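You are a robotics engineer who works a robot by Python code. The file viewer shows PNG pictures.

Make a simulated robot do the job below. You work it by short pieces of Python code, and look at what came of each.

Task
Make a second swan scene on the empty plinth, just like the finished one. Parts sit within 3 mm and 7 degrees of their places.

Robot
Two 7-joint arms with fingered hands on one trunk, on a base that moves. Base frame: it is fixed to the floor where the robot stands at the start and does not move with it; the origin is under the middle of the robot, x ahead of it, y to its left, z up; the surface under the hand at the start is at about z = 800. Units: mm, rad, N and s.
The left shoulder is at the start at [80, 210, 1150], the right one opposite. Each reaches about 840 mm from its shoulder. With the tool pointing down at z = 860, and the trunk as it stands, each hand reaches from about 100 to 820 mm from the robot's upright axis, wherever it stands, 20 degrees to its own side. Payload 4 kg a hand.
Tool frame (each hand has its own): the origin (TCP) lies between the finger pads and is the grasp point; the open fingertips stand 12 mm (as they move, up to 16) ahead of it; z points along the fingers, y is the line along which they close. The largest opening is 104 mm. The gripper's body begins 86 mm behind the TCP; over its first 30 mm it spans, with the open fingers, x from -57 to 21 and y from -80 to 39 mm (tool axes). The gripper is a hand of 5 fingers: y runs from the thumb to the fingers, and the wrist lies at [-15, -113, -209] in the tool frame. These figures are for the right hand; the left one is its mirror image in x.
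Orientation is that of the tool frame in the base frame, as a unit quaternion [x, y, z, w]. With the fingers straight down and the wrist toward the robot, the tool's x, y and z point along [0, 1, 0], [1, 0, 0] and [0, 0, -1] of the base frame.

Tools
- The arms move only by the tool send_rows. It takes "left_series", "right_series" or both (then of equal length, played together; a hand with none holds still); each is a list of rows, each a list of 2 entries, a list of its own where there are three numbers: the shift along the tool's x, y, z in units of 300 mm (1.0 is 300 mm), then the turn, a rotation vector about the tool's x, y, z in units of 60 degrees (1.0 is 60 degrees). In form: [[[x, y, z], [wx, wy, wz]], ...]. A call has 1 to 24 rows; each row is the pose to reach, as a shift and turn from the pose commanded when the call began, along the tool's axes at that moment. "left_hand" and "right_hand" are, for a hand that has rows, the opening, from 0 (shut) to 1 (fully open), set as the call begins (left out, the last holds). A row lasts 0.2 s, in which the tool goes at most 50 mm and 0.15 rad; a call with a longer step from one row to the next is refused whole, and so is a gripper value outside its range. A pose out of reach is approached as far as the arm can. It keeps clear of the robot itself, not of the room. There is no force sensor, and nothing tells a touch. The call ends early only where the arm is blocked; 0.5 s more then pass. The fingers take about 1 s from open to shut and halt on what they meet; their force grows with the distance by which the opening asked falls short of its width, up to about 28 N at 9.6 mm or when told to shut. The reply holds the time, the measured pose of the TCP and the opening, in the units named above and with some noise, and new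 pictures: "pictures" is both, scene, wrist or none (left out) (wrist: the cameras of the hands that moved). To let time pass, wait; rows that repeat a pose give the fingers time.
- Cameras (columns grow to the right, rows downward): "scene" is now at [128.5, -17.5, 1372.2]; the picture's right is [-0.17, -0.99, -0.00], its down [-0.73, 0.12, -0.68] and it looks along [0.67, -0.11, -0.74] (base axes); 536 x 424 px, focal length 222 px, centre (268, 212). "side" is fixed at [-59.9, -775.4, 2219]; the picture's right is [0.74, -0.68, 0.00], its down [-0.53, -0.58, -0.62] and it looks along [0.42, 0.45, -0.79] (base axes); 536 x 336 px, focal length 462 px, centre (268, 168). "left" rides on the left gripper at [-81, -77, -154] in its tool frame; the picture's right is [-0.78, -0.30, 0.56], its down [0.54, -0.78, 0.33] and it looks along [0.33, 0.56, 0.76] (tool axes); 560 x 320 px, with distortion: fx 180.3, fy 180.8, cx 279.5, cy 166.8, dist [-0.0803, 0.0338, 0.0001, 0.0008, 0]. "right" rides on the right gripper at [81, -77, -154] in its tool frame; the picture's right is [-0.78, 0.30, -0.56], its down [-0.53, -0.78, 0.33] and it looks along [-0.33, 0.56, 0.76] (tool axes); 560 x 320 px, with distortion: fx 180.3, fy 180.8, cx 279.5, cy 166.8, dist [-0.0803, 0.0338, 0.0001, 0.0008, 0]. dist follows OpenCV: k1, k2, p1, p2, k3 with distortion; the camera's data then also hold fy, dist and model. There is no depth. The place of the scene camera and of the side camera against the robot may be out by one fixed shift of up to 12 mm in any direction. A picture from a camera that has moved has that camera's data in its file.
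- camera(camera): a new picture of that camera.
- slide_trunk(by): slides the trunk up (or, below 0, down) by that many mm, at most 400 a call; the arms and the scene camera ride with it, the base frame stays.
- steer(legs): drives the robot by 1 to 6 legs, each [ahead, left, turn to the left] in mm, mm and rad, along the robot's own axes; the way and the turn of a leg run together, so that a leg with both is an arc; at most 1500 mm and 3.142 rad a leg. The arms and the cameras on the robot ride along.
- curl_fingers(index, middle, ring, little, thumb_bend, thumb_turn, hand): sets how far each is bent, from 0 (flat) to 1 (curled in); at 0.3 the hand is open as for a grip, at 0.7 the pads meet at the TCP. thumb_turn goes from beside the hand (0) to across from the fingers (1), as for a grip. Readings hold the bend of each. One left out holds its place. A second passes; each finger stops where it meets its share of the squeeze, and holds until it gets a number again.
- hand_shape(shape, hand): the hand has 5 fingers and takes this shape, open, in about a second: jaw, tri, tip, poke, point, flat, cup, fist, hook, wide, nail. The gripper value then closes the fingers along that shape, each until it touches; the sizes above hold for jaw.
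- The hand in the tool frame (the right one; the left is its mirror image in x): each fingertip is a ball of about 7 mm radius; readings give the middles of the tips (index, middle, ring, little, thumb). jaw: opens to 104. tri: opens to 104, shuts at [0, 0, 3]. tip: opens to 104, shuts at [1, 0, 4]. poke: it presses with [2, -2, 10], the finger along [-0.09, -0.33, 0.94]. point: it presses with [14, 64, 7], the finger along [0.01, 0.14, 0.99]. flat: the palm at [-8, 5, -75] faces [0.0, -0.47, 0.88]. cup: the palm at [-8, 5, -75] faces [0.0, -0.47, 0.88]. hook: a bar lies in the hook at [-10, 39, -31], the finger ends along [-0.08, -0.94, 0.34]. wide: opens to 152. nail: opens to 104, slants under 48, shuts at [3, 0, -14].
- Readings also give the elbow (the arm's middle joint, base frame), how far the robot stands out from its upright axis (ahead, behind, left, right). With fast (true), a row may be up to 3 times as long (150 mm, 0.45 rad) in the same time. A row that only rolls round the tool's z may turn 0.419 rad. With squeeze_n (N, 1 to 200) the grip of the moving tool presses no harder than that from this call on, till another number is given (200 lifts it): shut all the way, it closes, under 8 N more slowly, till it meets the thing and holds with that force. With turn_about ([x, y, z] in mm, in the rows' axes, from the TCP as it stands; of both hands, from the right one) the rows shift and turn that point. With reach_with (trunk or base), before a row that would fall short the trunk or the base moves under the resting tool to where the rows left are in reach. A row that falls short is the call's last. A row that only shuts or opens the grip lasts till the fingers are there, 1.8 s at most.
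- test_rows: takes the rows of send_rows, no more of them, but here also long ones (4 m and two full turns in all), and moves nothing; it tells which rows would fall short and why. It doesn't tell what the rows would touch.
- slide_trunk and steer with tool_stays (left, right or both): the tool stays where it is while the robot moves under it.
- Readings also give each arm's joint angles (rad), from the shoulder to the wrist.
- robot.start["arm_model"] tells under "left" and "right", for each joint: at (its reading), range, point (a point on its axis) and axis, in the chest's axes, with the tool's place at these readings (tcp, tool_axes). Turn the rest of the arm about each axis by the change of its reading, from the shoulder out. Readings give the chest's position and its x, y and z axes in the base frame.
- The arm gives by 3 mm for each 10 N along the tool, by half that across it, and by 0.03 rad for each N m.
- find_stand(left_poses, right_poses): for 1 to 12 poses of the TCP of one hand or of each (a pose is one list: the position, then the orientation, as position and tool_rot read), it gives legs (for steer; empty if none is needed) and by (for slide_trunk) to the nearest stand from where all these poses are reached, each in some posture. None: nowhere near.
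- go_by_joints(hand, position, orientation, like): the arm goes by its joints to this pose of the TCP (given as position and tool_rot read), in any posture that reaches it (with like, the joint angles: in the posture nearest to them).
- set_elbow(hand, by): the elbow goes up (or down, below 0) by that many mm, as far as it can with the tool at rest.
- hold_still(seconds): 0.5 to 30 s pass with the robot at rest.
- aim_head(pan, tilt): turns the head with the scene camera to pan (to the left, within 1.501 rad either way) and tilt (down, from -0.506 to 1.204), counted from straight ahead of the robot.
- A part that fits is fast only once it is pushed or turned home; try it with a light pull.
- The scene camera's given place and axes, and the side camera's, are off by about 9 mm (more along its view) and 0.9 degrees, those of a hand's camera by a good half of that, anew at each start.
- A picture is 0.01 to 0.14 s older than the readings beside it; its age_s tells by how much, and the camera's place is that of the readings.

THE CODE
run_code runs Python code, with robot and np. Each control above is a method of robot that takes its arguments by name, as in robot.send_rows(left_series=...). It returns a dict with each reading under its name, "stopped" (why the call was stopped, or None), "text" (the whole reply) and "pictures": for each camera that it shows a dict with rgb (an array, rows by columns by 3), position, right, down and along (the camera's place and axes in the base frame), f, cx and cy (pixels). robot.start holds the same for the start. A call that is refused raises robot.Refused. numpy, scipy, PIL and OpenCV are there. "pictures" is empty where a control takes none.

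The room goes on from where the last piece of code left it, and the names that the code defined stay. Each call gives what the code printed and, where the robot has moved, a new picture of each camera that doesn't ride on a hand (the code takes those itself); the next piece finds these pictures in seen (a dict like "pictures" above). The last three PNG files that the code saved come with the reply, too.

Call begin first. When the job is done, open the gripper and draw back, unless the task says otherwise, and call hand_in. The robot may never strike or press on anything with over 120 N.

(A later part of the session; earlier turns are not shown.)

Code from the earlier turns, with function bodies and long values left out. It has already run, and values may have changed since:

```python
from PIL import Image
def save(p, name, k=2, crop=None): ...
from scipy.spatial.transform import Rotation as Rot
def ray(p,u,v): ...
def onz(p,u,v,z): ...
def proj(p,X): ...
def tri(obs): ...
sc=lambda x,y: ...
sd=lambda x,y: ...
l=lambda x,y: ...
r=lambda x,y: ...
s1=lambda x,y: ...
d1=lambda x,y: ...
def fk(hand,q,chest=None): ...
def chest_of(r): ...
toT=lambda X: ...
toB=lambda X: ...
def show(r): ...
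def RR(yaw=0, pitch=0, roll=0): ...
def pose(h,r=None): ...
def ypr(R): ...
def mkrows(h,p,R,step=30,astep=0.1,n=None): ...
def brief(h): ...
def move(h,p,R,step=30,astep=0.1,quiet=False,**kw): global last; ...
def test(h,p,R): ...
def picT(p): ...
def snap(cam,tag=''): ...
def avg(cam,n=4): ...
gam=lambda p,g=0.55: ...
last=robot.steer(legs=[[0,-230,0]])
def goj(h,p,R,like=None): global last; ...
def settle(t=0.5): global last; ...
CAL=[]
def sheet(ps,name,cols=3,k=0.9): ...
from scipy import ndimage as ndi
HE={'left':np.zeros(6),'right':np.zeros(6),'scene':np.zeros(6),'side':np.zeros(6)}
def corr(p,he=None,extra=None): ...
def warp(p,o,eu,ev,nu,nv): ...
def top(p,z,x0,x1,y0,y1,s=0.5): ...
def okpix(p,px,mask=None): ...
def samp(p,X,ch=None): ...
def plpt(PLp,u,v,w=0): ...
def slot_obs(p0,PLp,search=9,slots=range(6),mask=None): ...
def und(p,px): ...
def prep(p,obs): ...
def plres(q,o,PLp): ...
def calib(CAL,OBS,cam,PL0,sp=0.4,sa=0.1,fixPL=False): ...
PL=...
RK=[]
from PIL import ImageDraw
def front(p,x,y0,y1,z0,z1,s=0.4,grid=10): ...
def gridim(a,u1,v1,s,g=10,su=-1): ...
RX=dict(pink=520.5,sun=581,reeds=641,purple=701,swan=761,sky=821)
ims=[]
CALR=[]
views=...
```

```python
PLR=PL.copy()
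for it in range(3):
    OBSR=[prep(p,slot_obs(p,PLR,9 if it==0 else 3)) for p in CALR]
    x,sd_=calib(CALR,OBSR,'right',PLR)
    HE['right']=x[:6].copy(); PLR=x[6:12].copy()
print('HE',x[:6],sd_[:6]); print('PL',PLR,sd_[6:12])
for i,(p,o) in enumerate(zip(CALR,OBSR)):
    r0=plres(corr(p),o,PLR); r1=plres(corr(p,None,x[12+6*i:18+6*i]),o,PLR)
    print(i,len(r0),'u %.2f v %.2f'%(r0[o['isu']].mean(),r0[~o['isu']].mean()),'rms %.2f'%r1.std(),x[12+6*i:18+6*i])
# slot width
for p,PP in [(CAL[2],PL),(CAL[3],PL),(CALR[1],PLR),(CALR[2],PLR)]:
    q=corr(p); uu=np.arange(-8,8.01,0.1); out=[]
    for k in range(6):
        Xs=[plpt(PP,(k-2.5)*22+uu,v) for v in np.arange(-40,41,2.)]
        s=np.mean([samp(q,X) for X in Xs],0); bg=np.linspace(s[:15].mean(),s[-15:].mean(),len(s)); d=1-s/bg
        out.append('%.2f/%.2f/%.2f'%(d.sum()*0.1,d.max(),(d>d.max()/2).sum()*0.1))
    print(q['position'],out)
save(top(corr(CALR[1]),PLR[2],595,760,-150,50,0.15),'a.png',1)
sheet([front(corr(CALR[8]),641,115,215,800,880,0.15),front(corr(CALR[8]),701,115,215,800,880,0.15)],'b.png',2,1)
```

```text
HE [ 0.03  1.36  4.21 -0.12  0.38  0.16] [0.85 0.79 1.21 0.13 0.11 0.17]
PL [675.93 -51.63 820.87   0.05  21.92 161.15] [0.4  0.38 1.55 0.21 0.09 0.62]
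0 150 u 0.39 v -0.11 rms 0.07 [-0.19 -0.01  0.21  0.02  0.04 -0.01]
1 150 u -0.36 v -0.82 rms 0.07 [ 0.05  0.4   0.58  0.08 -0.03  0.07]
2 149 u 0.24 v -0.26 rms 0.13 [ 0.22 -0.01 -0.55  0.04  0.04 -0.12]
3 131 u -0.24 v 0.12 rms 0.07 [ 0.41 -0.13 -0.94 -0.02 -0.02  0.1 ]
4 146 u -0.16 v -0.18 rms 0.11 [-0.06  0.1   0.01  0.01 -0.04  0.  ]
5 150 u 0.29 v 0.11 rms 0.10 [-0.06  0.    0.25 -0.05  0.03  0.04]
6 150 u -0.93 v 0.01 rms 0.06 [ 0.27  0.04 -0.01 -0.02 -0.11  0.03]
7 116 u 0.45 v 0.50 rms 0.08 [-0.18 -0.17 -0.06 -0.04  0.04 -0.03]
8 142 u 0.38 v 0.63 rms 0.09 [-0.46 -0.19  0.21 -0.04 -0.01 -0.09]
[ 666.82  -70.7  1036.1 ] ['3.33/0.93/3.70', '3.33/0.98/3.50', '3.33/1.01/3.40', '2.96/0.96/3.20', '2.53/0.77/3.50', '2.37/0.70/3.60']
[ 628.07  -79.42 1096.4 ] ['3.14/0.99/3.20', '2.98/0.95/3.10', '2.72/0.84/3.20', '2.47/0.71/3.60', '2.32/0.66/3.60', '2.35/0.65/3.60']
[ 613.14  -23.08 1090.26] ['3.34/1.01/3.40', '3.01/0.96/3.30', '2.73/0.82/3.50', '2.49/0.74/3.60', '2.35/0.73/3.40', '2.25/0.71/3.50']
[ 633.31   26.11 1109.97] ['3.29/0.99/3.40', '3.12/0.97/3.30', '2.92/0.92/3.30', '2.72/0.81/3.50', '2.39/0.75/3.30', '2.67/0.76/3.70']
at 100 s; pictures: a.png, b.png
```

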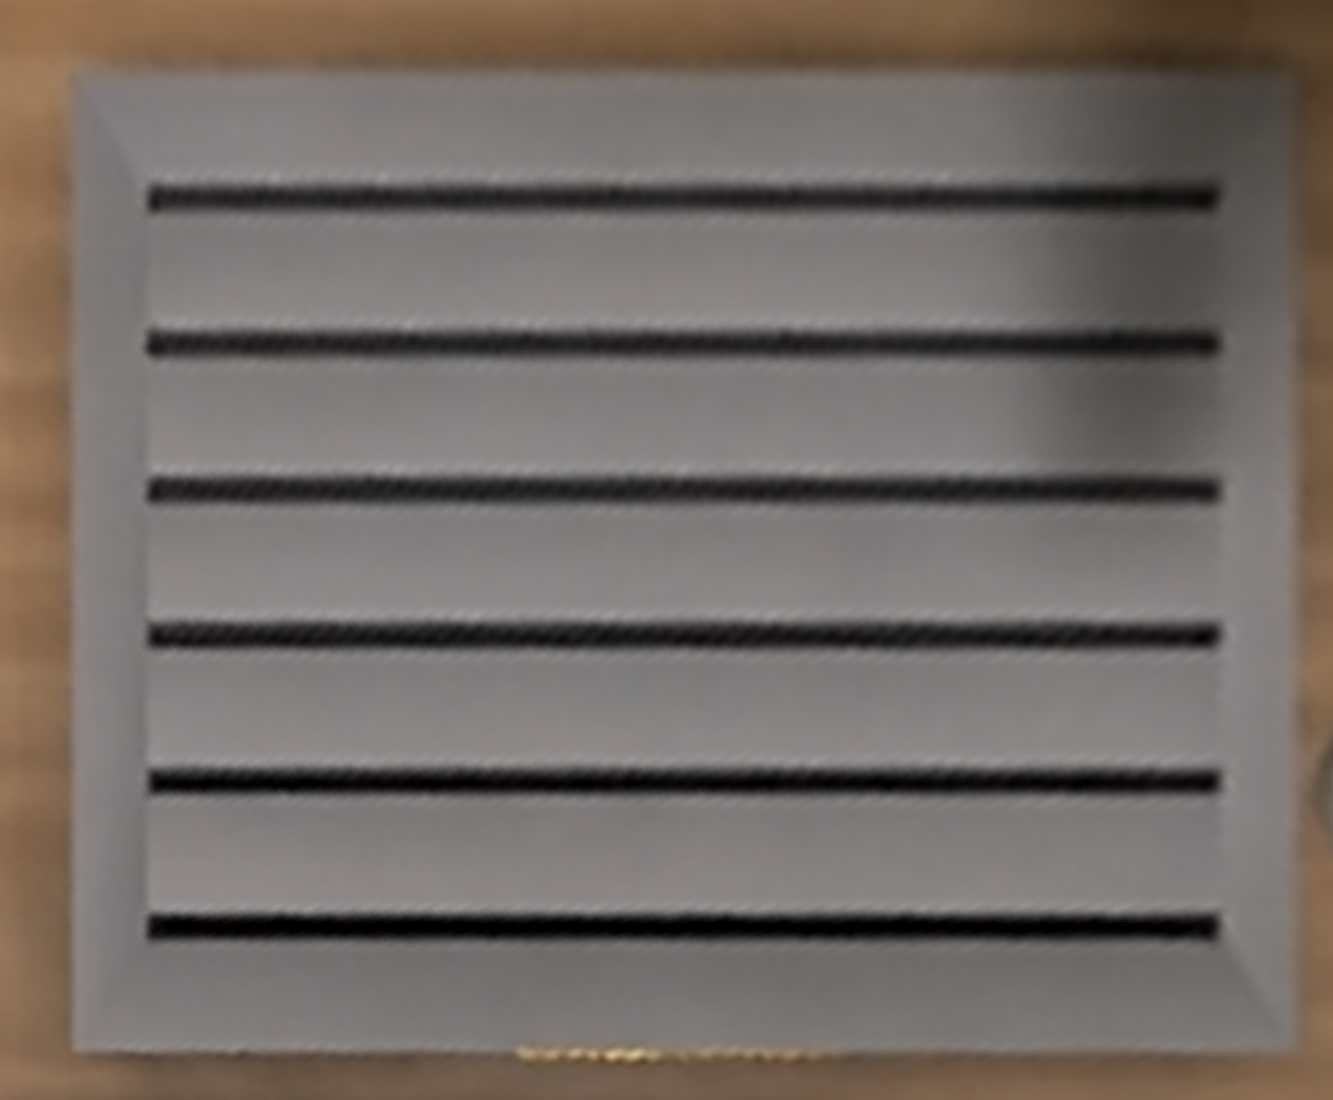

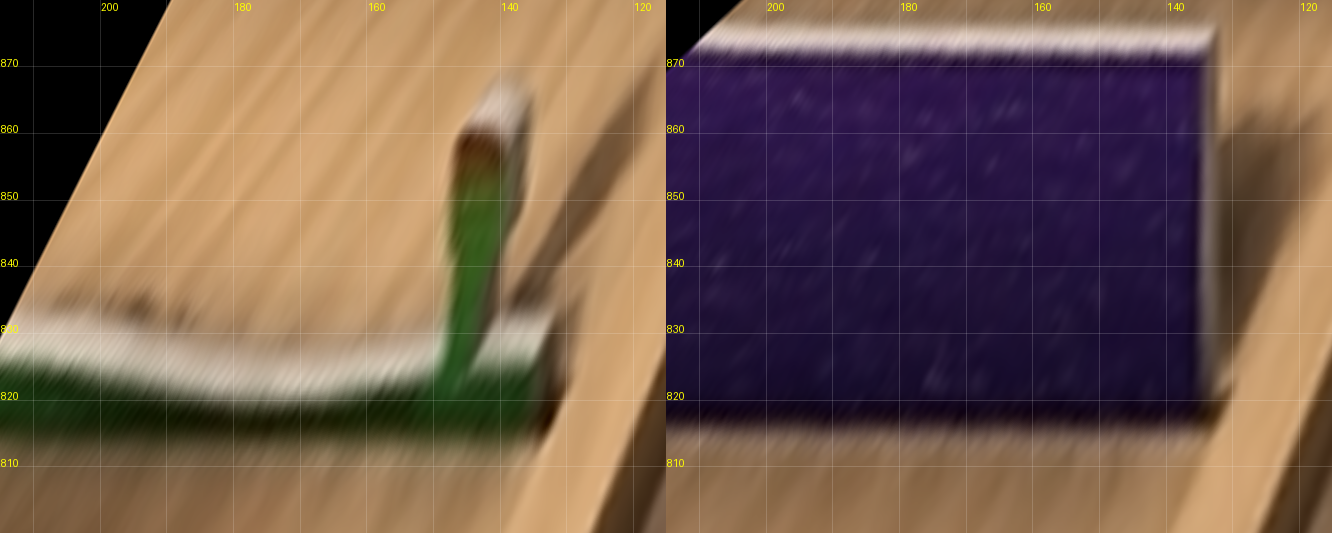

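```python
CAMT={'right':np.array([81,-77,-154.]),'left':np.array([-81,-77,-154.])}
def tcp_for_cam(h,c,R): return np.array(c,float)-R@CAMT[h]
def hand(h,w,n=4,**kw):
    global last
    last=robot.send_rows(**{h+'_series':[[[0,0,0],[0,0,0]]]*n,h+'_hand':float(w)/104},**kw)
    print(' ',h,'width',last[h+'_gripper_width'],'tips',last[h+'_fingertips'],last[h+'_bend'])
move('right',[620,-130,1000],RR(40,0)); hand('right',8)
R=RR(85,28); pr=tcp_for_cam('right',[600,-180,1130],R); print(pr)
test('right',pr,R); move('right',pr,R)
move('left',[600,80,1070],RR(0)); hand('left',20)
p=avg('right',2); save(p,'a.png',2.5)
```

```text
right p [ 619.97 -130.34 1000.7 ] ypr [40.18 -0.04 -0.16] w 103.5 elb [ 322.26 -371.28 1068.2 ] stop None chestz 1270.8
  right width 7.3 tips [[6.3, 9.6, 4.2], [-11.4, 10.9, 3.6], [-26.8, 12.5, 1.2], [-42.3, 14.0, -12.1], [0.3, -11.5, 2.5]] [0.67, 0.67, 0.67, 0.67, 0.67, 1.0]
[ 692.92  -47.31 1030.18]
every row is in reach
right fingertips at the last pose, as now bent (base frame): [[655.0, -210.0, 1030.0], [672.0, -215.0, 1030.0], [687.0, -220.0, 1033.0], [699.0, -230.0, 1046.0], [654.0, -230.0, 1020.0]]
  right p [ 692.32  -46.75 1028.7 ] ypr [85.01 27.98  0.52] w 7.2 elb [ 398.43 -306.94 1105.6 ] stop None chestz 1270.8
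  left p [ 601.33   78.25 1069.4 ] ypr [-0.09  0.41 -0.03] w 103.7 elb [ 415.17  383.51 1248.8 ] stop None chestz 1269.0
  left width 18.8 tips [[-6.3, 16.9, 4.5], [10.7, 16.3, 3.9], [27.0, 16.3, -0.5], [43.0, 20.2, -12.6], [0.1, -16.4, 3.5]] [0.62, 0.62, 0.62, 0.62, 0.63, 1.0]
at 112 s; pictures: scene, side, a.png
```

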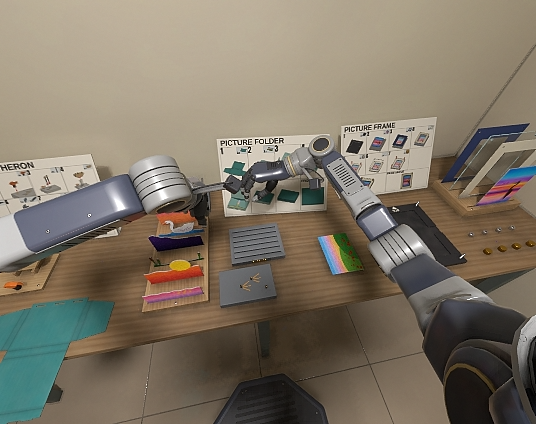

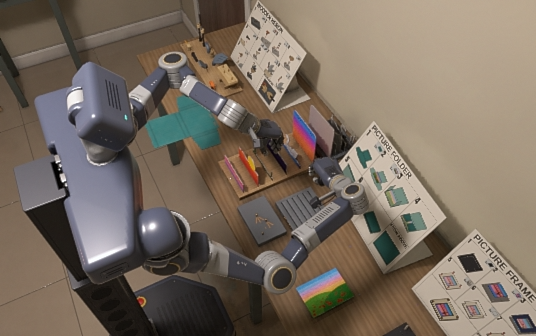

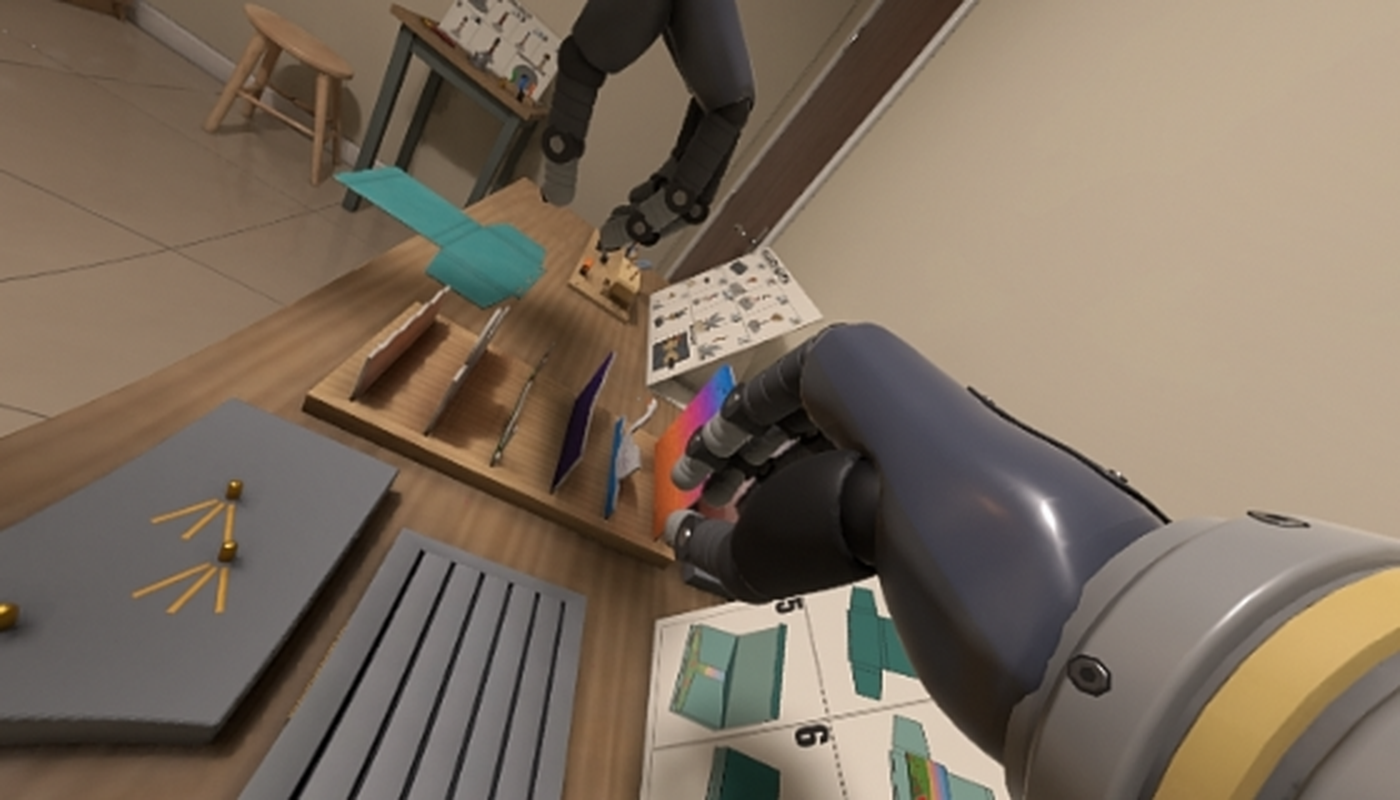

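```python
def toolprof(p,h='left',xoff=-3,s=0.35):
    P0,Rc=pose(h); y0,y1,z0,z1=-100,90,-130,25
    a=warp(corr(p),P0+Rc@np.array([xoff,y0,z0]),Rc[:,1]*s,Rc[:,2]*s,int((y1-y0)/s),int((z1-z0)/s))
    return gridim(255*(a/255)**0.7,y0,-z0,s,10,su=1)
move('left',[600,80,1040],RR(0))
ims=[toolprof(avg('right',2))]
hand('left',3); ims.append(toolprof(avg('right',2)))
last=robot.hand_shape(shape='nail',hand='left'); hand('left',14,6); ims.append(toolprof(avg('right',2)))
hand('left',3); ims.append(toolprof(avg('right',2)))
sheet(ims,'a.png',2,1.3)
```

```text
left p [ 600.58   79.92 1038.3 ] ypr [0.07 0.23 0.11] w 18.1 elb [ 414.67  384.62 1229.  ] stop None chestz 1269.1
  left width 1.5 tips [[-6.5, 8.0, 4.4], [10.5, 8.0, 3.7], [26.8, 9.6, 0.2], [42.6, 10.6, -12.1], [-0.5, -8.4, 2.6]] [0.69, 0.69, 0.69, 0.69, 0.69, 1.0]
  left width 12.9 tips [[-2.7, 14.2, -12.9], [9.3, -3.9, -47.3], [25.2, -6.9, -56.1], [36.6, -8.8, -62.1], [-3.7, -14.9, -14.9]] [0.73, 0.93, 0.95, 0.96, 0.5, 1.0]
  left width 4.0 tips [[-3.7, 9.2, -14.5], [9.3, -3.9, -47.3], [24.7, -7.3, -55.2], [36.6, -8.8, -62.1], [-2.6, -8.7, -14.7]] [0.75, 0.93, 0.95, 0.96, 0.5, 1.0]
at 120 s; pictures: scene, side, a.png
```

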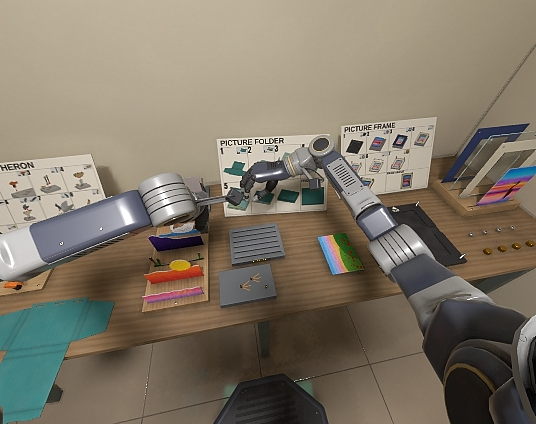

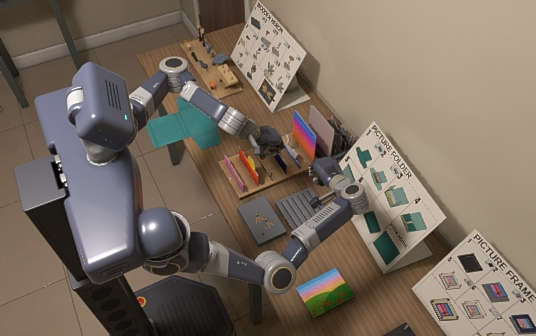

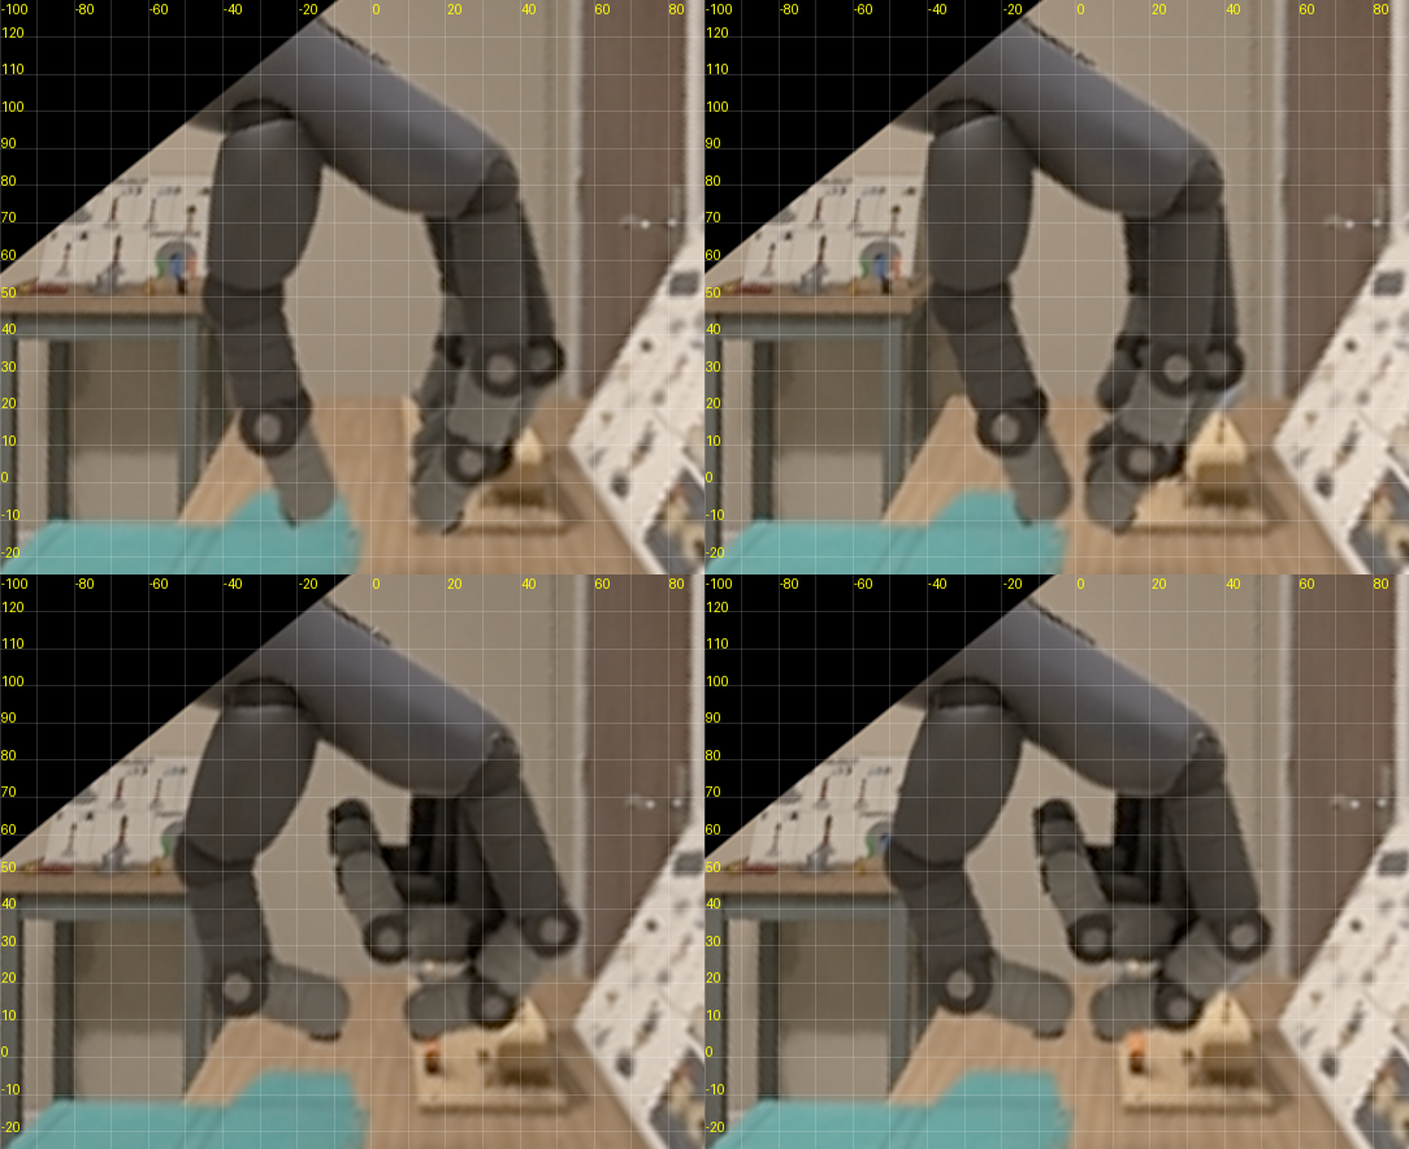

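```python
last=robot.hand_shape(shape='jaw',hand='left'); hand('left',14,6)
move('left',[630,80,980],RR(0)); settle()
def toolprof(p,h='left',xoff=-3,s=0.3,lim=(-130,80,-160,25)):
    P0,Rc=pose(h); y0,y1,z0,z1=lim
    a=warp(corr(p),P0+Rc@np.array([xoff,y0,z0]),Rc[:,1]*s,Rc[:,2]*s,int((y1-y0)/s),int((z1-z0)/s))
    return gridim(255*(a/255)**0.7,y0,-z0,s,10,su=1)
p=avg('right',2)
sheet([toolprof(p,xoff=-5),toolprof(p,xoff=11)],'a.png',2,1.1)
save(p,'b.png',2.5)
```

```text
left width 14.9 tips [[-5.5, 14.3, 4.5], [10.6, 14.3, 4.3], [27.7, 15.1, 0.2], [43.1, 17.4, -12.7], [-0.2, -14.9, 3.4]] [0.65, 0.65, 0.64, 0.64, 0.64, 1.0]
  left p [630.    80.09 977.9 ] ypr [-0.09 -0.04  0.32] w 14.9 elb [ 409.57  376.87 1197.5 ] stop None chestz 1271.9
at 125 s; pictures: scene, side, a.png, b.png
```

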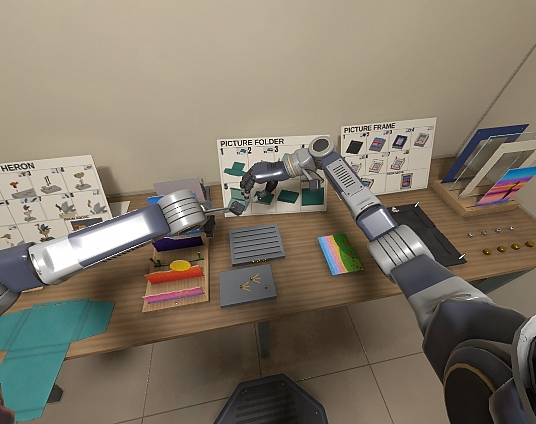

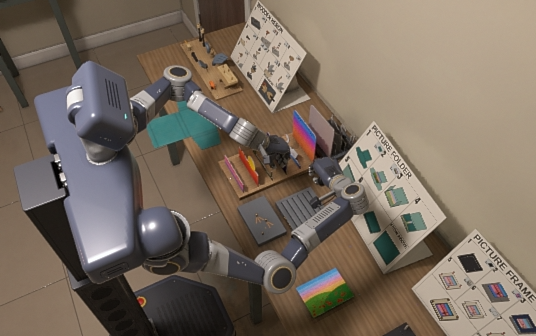

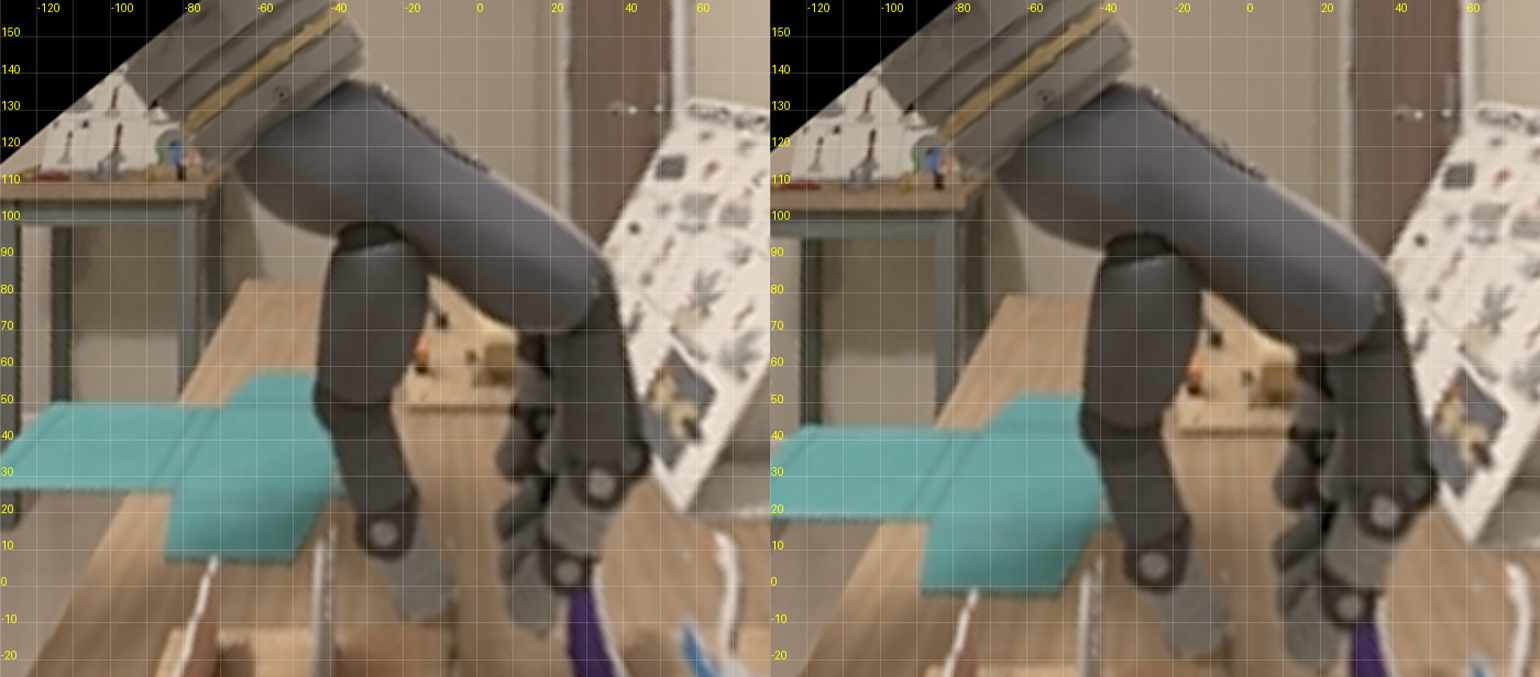

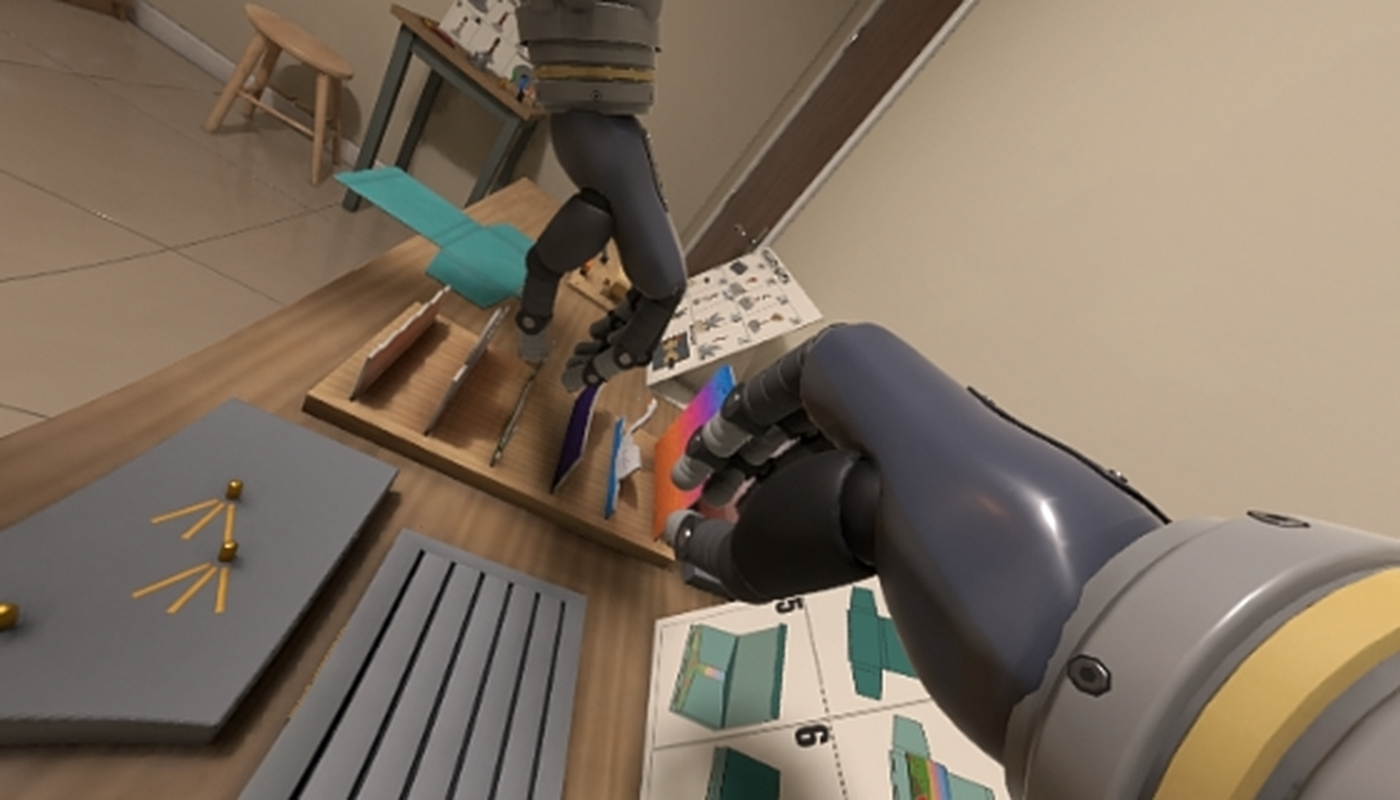

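```python
move('left',[600,250,1080],RR(0)); move('left',[600,400,1100],RR(0))
R=RR(85,42); pr=tcp_for_cam('right',[575,20,1010],R); print(pr)
t=test('right',pr,R)
if 'every row is in reach' in t['text']:
    move('right',pr,R,step=20); settle(); pA=avg('right',4); save(pA,'a.png',2.5)
    save(front(corr(pA),641,120,310,800,885,0.14,5),'b.png',1)
```

```text
left p [ 599.3  251.1 1079.9] ypr [ 0.07 -0.03 -0.41] w 14.9 elb [ 284.28  487.18 1250.6 ] stop None chestz 1270.9
  left p [ 600.76  399.63 1101.1 ] ypr [-0.   -0.16 -0.02] w 14.9 elb [ 208.59  504.96 1245.4 ] stop None chestz 1270.0
[669.66 172.6  947.08]
every row is in reach
right fingertips at the last pose, as now bent (base frame): [[690.0, 9.0, 951.0], [706.0, 4.0, 952.0], [721.0, -3.0, 955.0], [732.0, -15.0, 966.0], [690.0, -9.0, 937.0]]
  right p [668.86 171.96 946.6 ] ypr [85.31 42.1  -0.06] w 7.2 elb [ 395.89 -182.2  1075.9 ] stop None chestz 1269.9
at 133 s; pictures: scene, side, a.png, b.png
```

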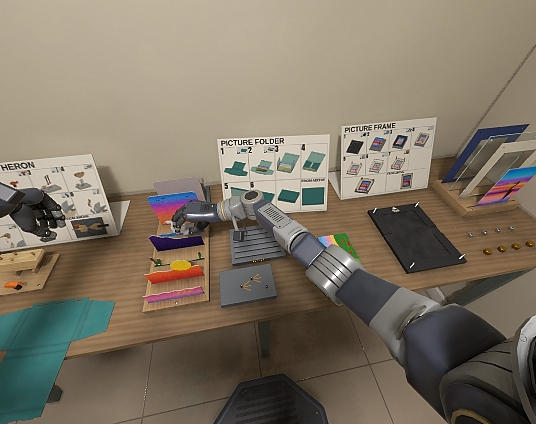

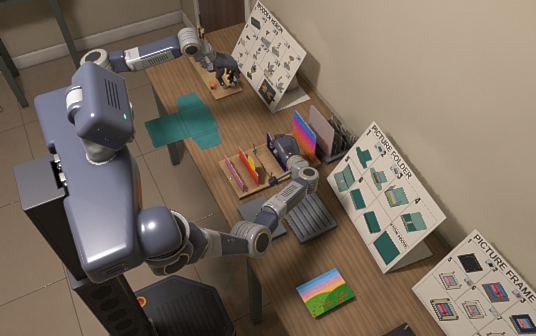

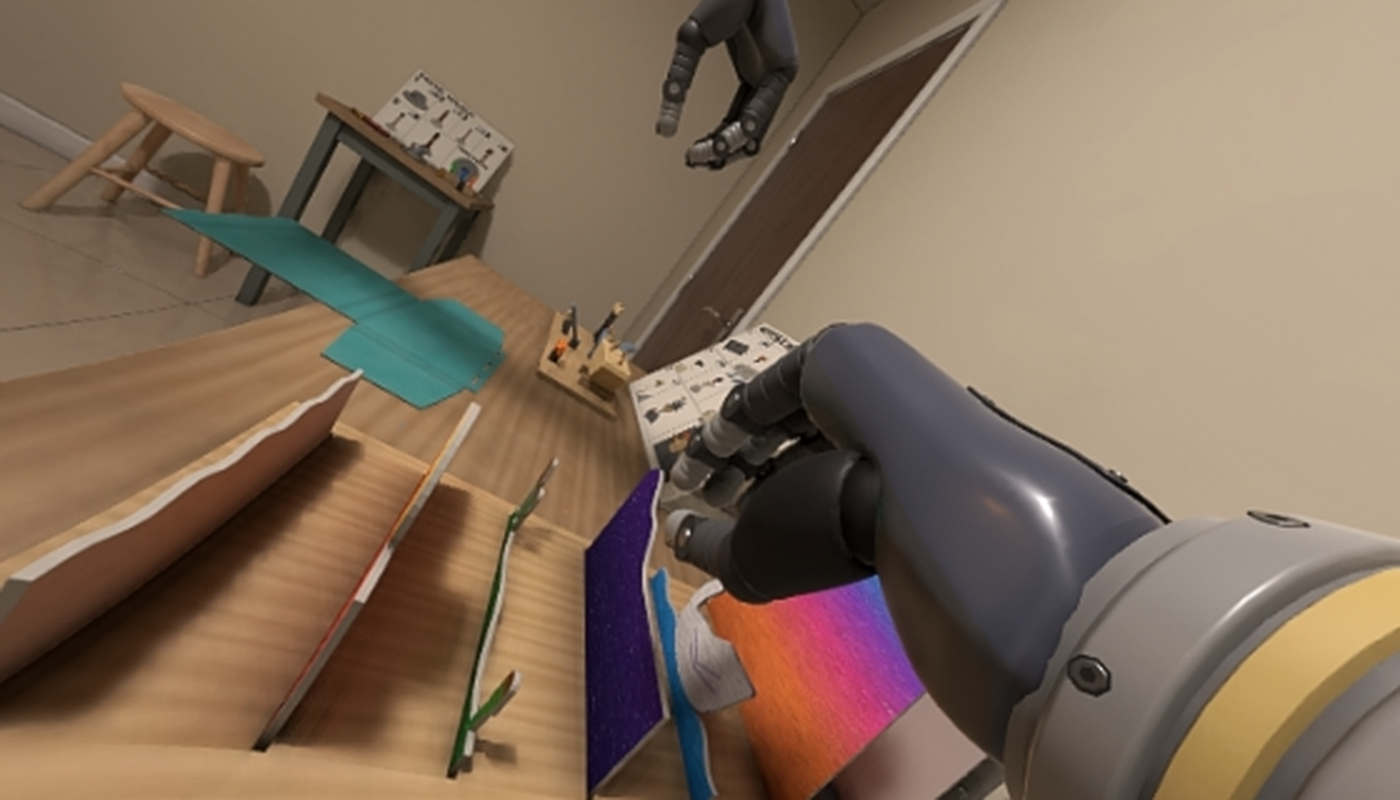

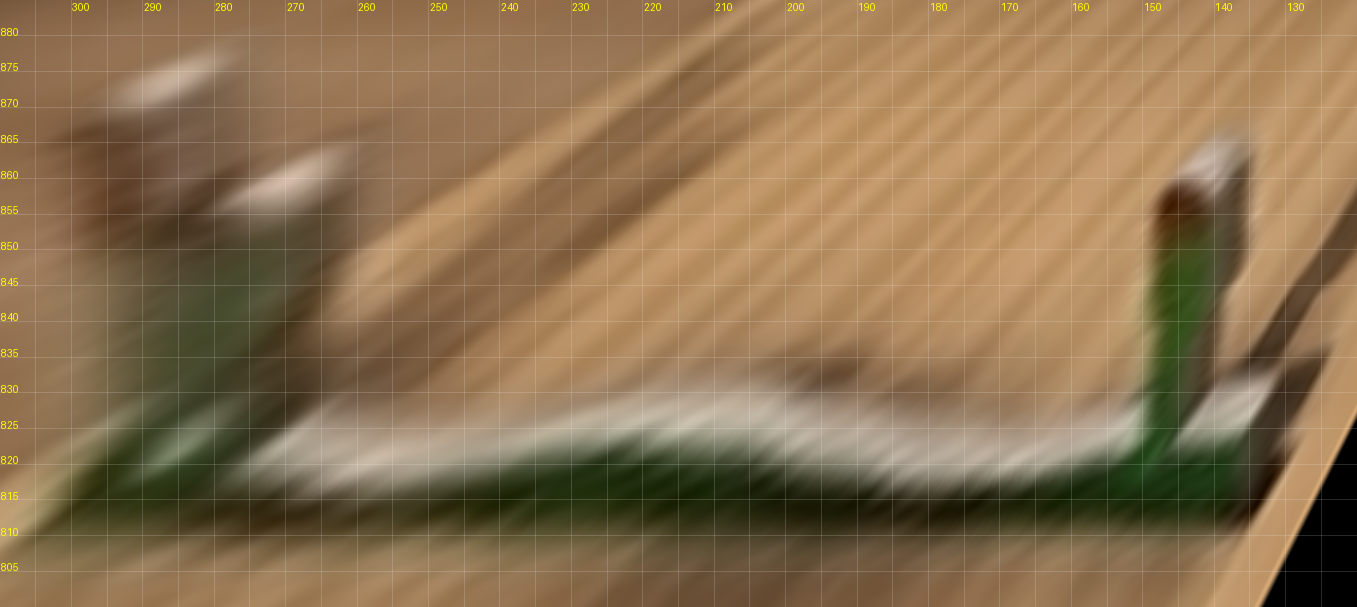

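```python
R=RR(85,35); pr=tcp_for_cam('right',[635,-70,1030],R); print(pr)
move('right',pr,R,step=20); settle(); pB=avg('right',3)
# purple panel's foot line and reeds' top edge in the left-camera views
def edge_x(p,z,x0,ys,span=8,ch=None,sign=-1):
    uu=np.arange(-span,span+.01,0.1); out=[]
    for y in ys:
        s=np.mean([samp(p,np.stack([x0+uu,0*uu+y+dy,0*uu+z],1),ch) for dy in np.arange(-5,6,1.)],0)
        g=ndi.gaussian_filter1d(s,5,order=1)*sign; i=np.argmax(g[10:-10])+10; out.append(x0+uu[i])
    return np.array(out)
for z in (815,818,821):
    print(z,[edge_x(corr(RK[i]),z,700,[160,210,260]) for i in (0,1,2,3,4)])
def ridge_x(p,z,x0,ys,span=6,ch=(0,0,1)):
    uu=np.arange(-span,span+.01,0.1); out=[]
    for y in ys:
        s=np.mean([samp(p,np.stack([x0+uu,0*uu+y+dy,0*uu+z],1),ch) for dy in np.arange(-3,4,1.)],0)
        w=np.clip(s-(s.max()+np.median(s))/2,0,None); out.append(x0+(w*uu).sum()/w.sum())
    return np.array(out)
print('reeds',ridge_x(corr(RK[4]),826,641,[160,190,215,240,260]),ridge_x(corr(pB),826,641,[170,190,215,240,260]))
save(pB,'a.png',2.5)
```

```text
[728.89  73.77 948.02]
  right p [731.16  74.37 949.1 ] ypr [84.71 35.14 -0.19] w 7.2 elb [ 440.99 -190.95 1139.6 ] stop None chestz 1269.9
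815 [array([700.1, 701. , 701.1]), array([703.8, 703.6, 702.9]), array([703.6, 703.7, 703.6]), array([702.7, 702.6, 702.4]), array([700.9, 700.8, 700.7])]
818 [array([699.4, 700.3, 700.4]), array([701.1, 701. , 700.3]), array([701.9, 701.9, 701.8]), array([701.6, 701.5, 701.4]), array([700.4, 700.3, 700.2])]
821 [array([698.8, 699.7, 699.8]), array([698.5, 698.4, 697.8]), array([700.1, 700.1, 700.1]), array([700.6, 700.5, 700.3]), array([700. , 699.8, 699.8])]
reeds [641.62 641.57 641.51 641.46 641.51] [645.32 641.01 640.74 640.82 640.7 ]
at 135 s; pictures: scene, side, a.png
```

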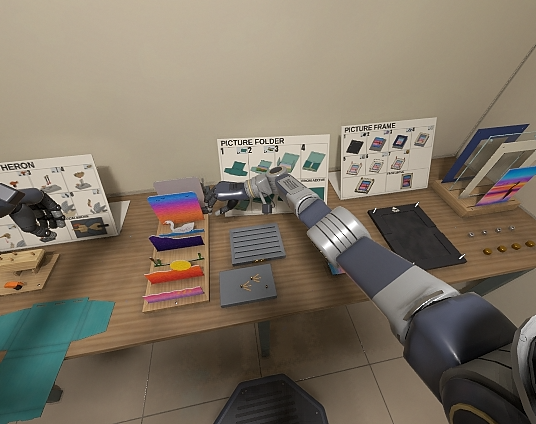

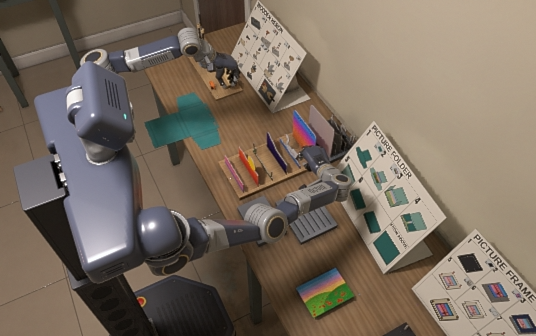

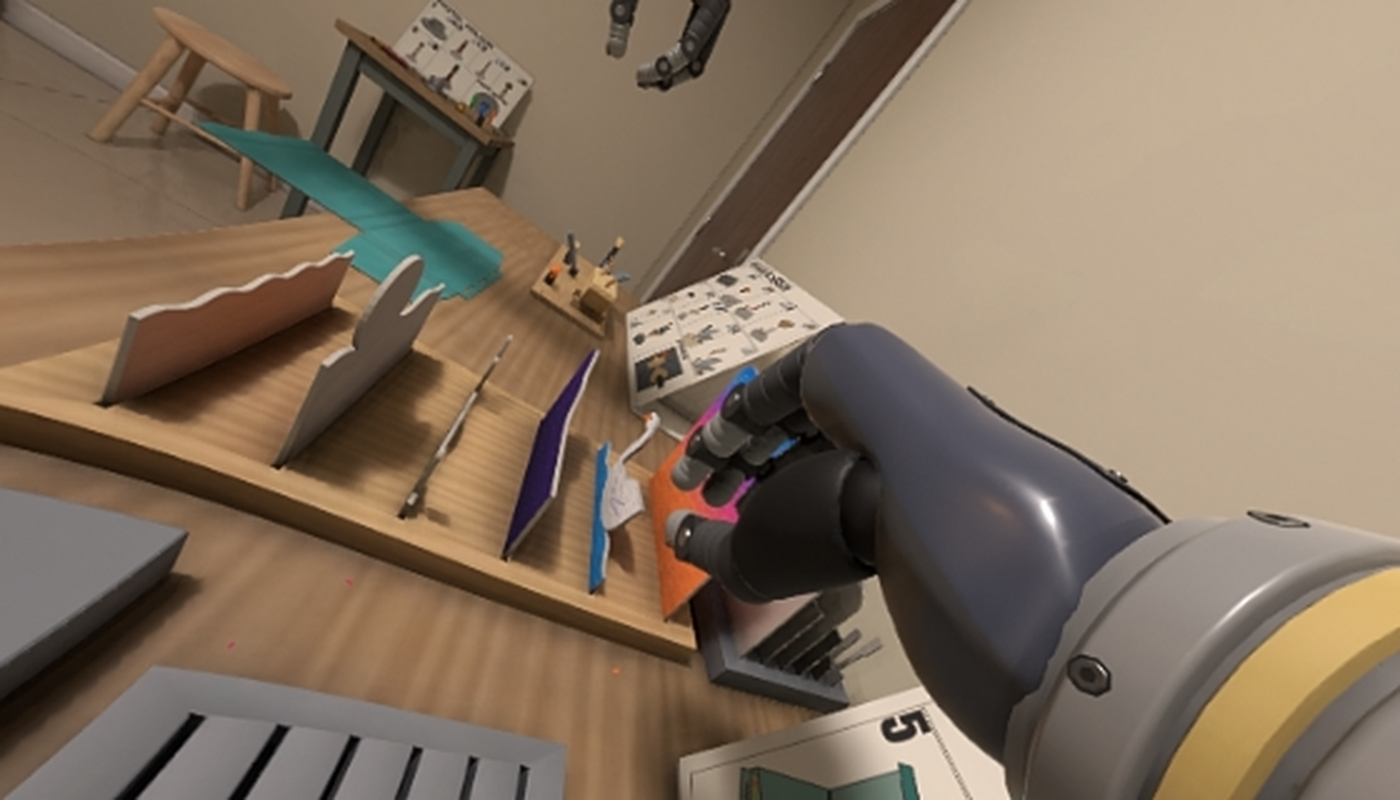

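```python
def nudge(h,d=(0,0,0),w=(0,0,0),n=None,hold=1,step=8,quiet=False,**kw):
    # d: shift in table axes (mm); w: turn in table axes (deg), both added to the commanded pose
    global last
    p0,Rc=pose(h); d=Rc.T@np.array(d,float); w=Rc.T@np.radians(np.array(w,float))
    if n is None: n=int(max(1,np.ceil(np.linalg.norm(d)/step),np.ceil(np.linalg.norm(w)/0.03)))
    rows=[[(d*(i+1)/n/300).tolist(),(w*(i+1)/n/(np.pi/3)).tolist()] for i in range(n)]
    rows+=[rows[-1]]*hold
    last=robot.send_rows(**{h+'_series':rows[:24]},**kw)
    if not quiet or last['stopped']: brief(h)
    return last
def fine(h,p,R,tol=0.25,it=3):
    for i in range(it):
        p0,Rc=pose(h); d=np.array(p)-p0; w=np.degrees(Rot.from_matrix(R@Rc.T).as_rotvec())
        if np.abs(d).max()<tol and np.abs(w).max()<0.15: break
        nudge(h,d,w,quiet=True)
    brief(h)
def vcam(p,target,up=(0,0,1),fov=120,N=700):
    # virtual upright close-up: 'fov' mm wide at the target
    q=corr(p); a=np.array(target,float)-q['position']; a/=np.linalg.norm(a)
    r_=np.cross(a,up); r_/=np.linalg.norm(r_); d=np.cross(a,r_); s=fov/N
    return warp(q,np.array(target)-r_*s*N/2-d*s*N/2,r_*s,d*s,N,N)
def br(a,g=0.75): return 255*(np.asarray(a)/255.)**g
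move('left',[641.5,211,1010],RR(0)); hand('left',14)
move('left',[641.5,211,945],RR(0),step=15); fine('left',[641.5,211,945],RR(0))
nudge('left',(0,0,-50),step=10); fine('left',[641.5,211,895],RR(0))
nudge('left',(0,0,-38),step=8); fine('left',[641.5,211,857],RR(0))
a=avg('right',2); b=avg('left',2)
sheet([br(vcam(a,[641.5,211,880],fov=200)),br(vcam(b,[641.5,211,850],up=(1,0,0),fov=200))],'a.png',2,1)
```

```text
left p [ 641.28  209.69 1008.7 ] ypr [-0.   -0.16 -0.02] w 14.9 elb [ 331.65  453.61 1209.1 ] stop None chestz 1270.6
  left width 14.9 tips [[-5.5, 14.3, 4.5], [10.6, 14.3, 4.3], [27.7, 15.1, 0.2], [42.2, 17.0, -12.0], [-0.2, -14.9, 3.4]] [0.65, 0.65, 0.64, 0.64, 0.64, 1.0]
  left p [642.69 209.44 945.7 ] ypr [-0.   -0.25  0.05] w 14.9 elb [ 326.19  449.59 1177.4 ] stop None chestz 1270.8
  left p [639.94 212.03 945.8 ] ypr [-0.09 -0.2   0.3 ] w 14.9 elb [ 320.16  448.53 1174.  ] stop None chestz 1270.8
  left p [638.79 212.87 894.4 ] ypr [-0.   -0.22  0.46] w 14.9 elb [ 319.16  443.3  1150.8 ] stop None chestz 1270.5
  left p [641.66 210.62 894.7 ] ypr [-0.  -0.2  0.3] w 14.9 elb [ 322.99  439.34 1152.6 ] stop None chestz 1270.5
  left p [642.41 210.51 857.4 ] ypr [-0.  -0.2  0.3] w 14.9 elb [ 318.37  431.72 1131.5 ] stop None chestz 1269.1
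  left p [640.58 211.58 858.  ] ypr [-0.   -0.04  0.32] w 14.9 elb [ 315.79  434.45 1134.4 ] stop None chestz 1269.1
at 148 s; pictures: scene, side, a.png
```

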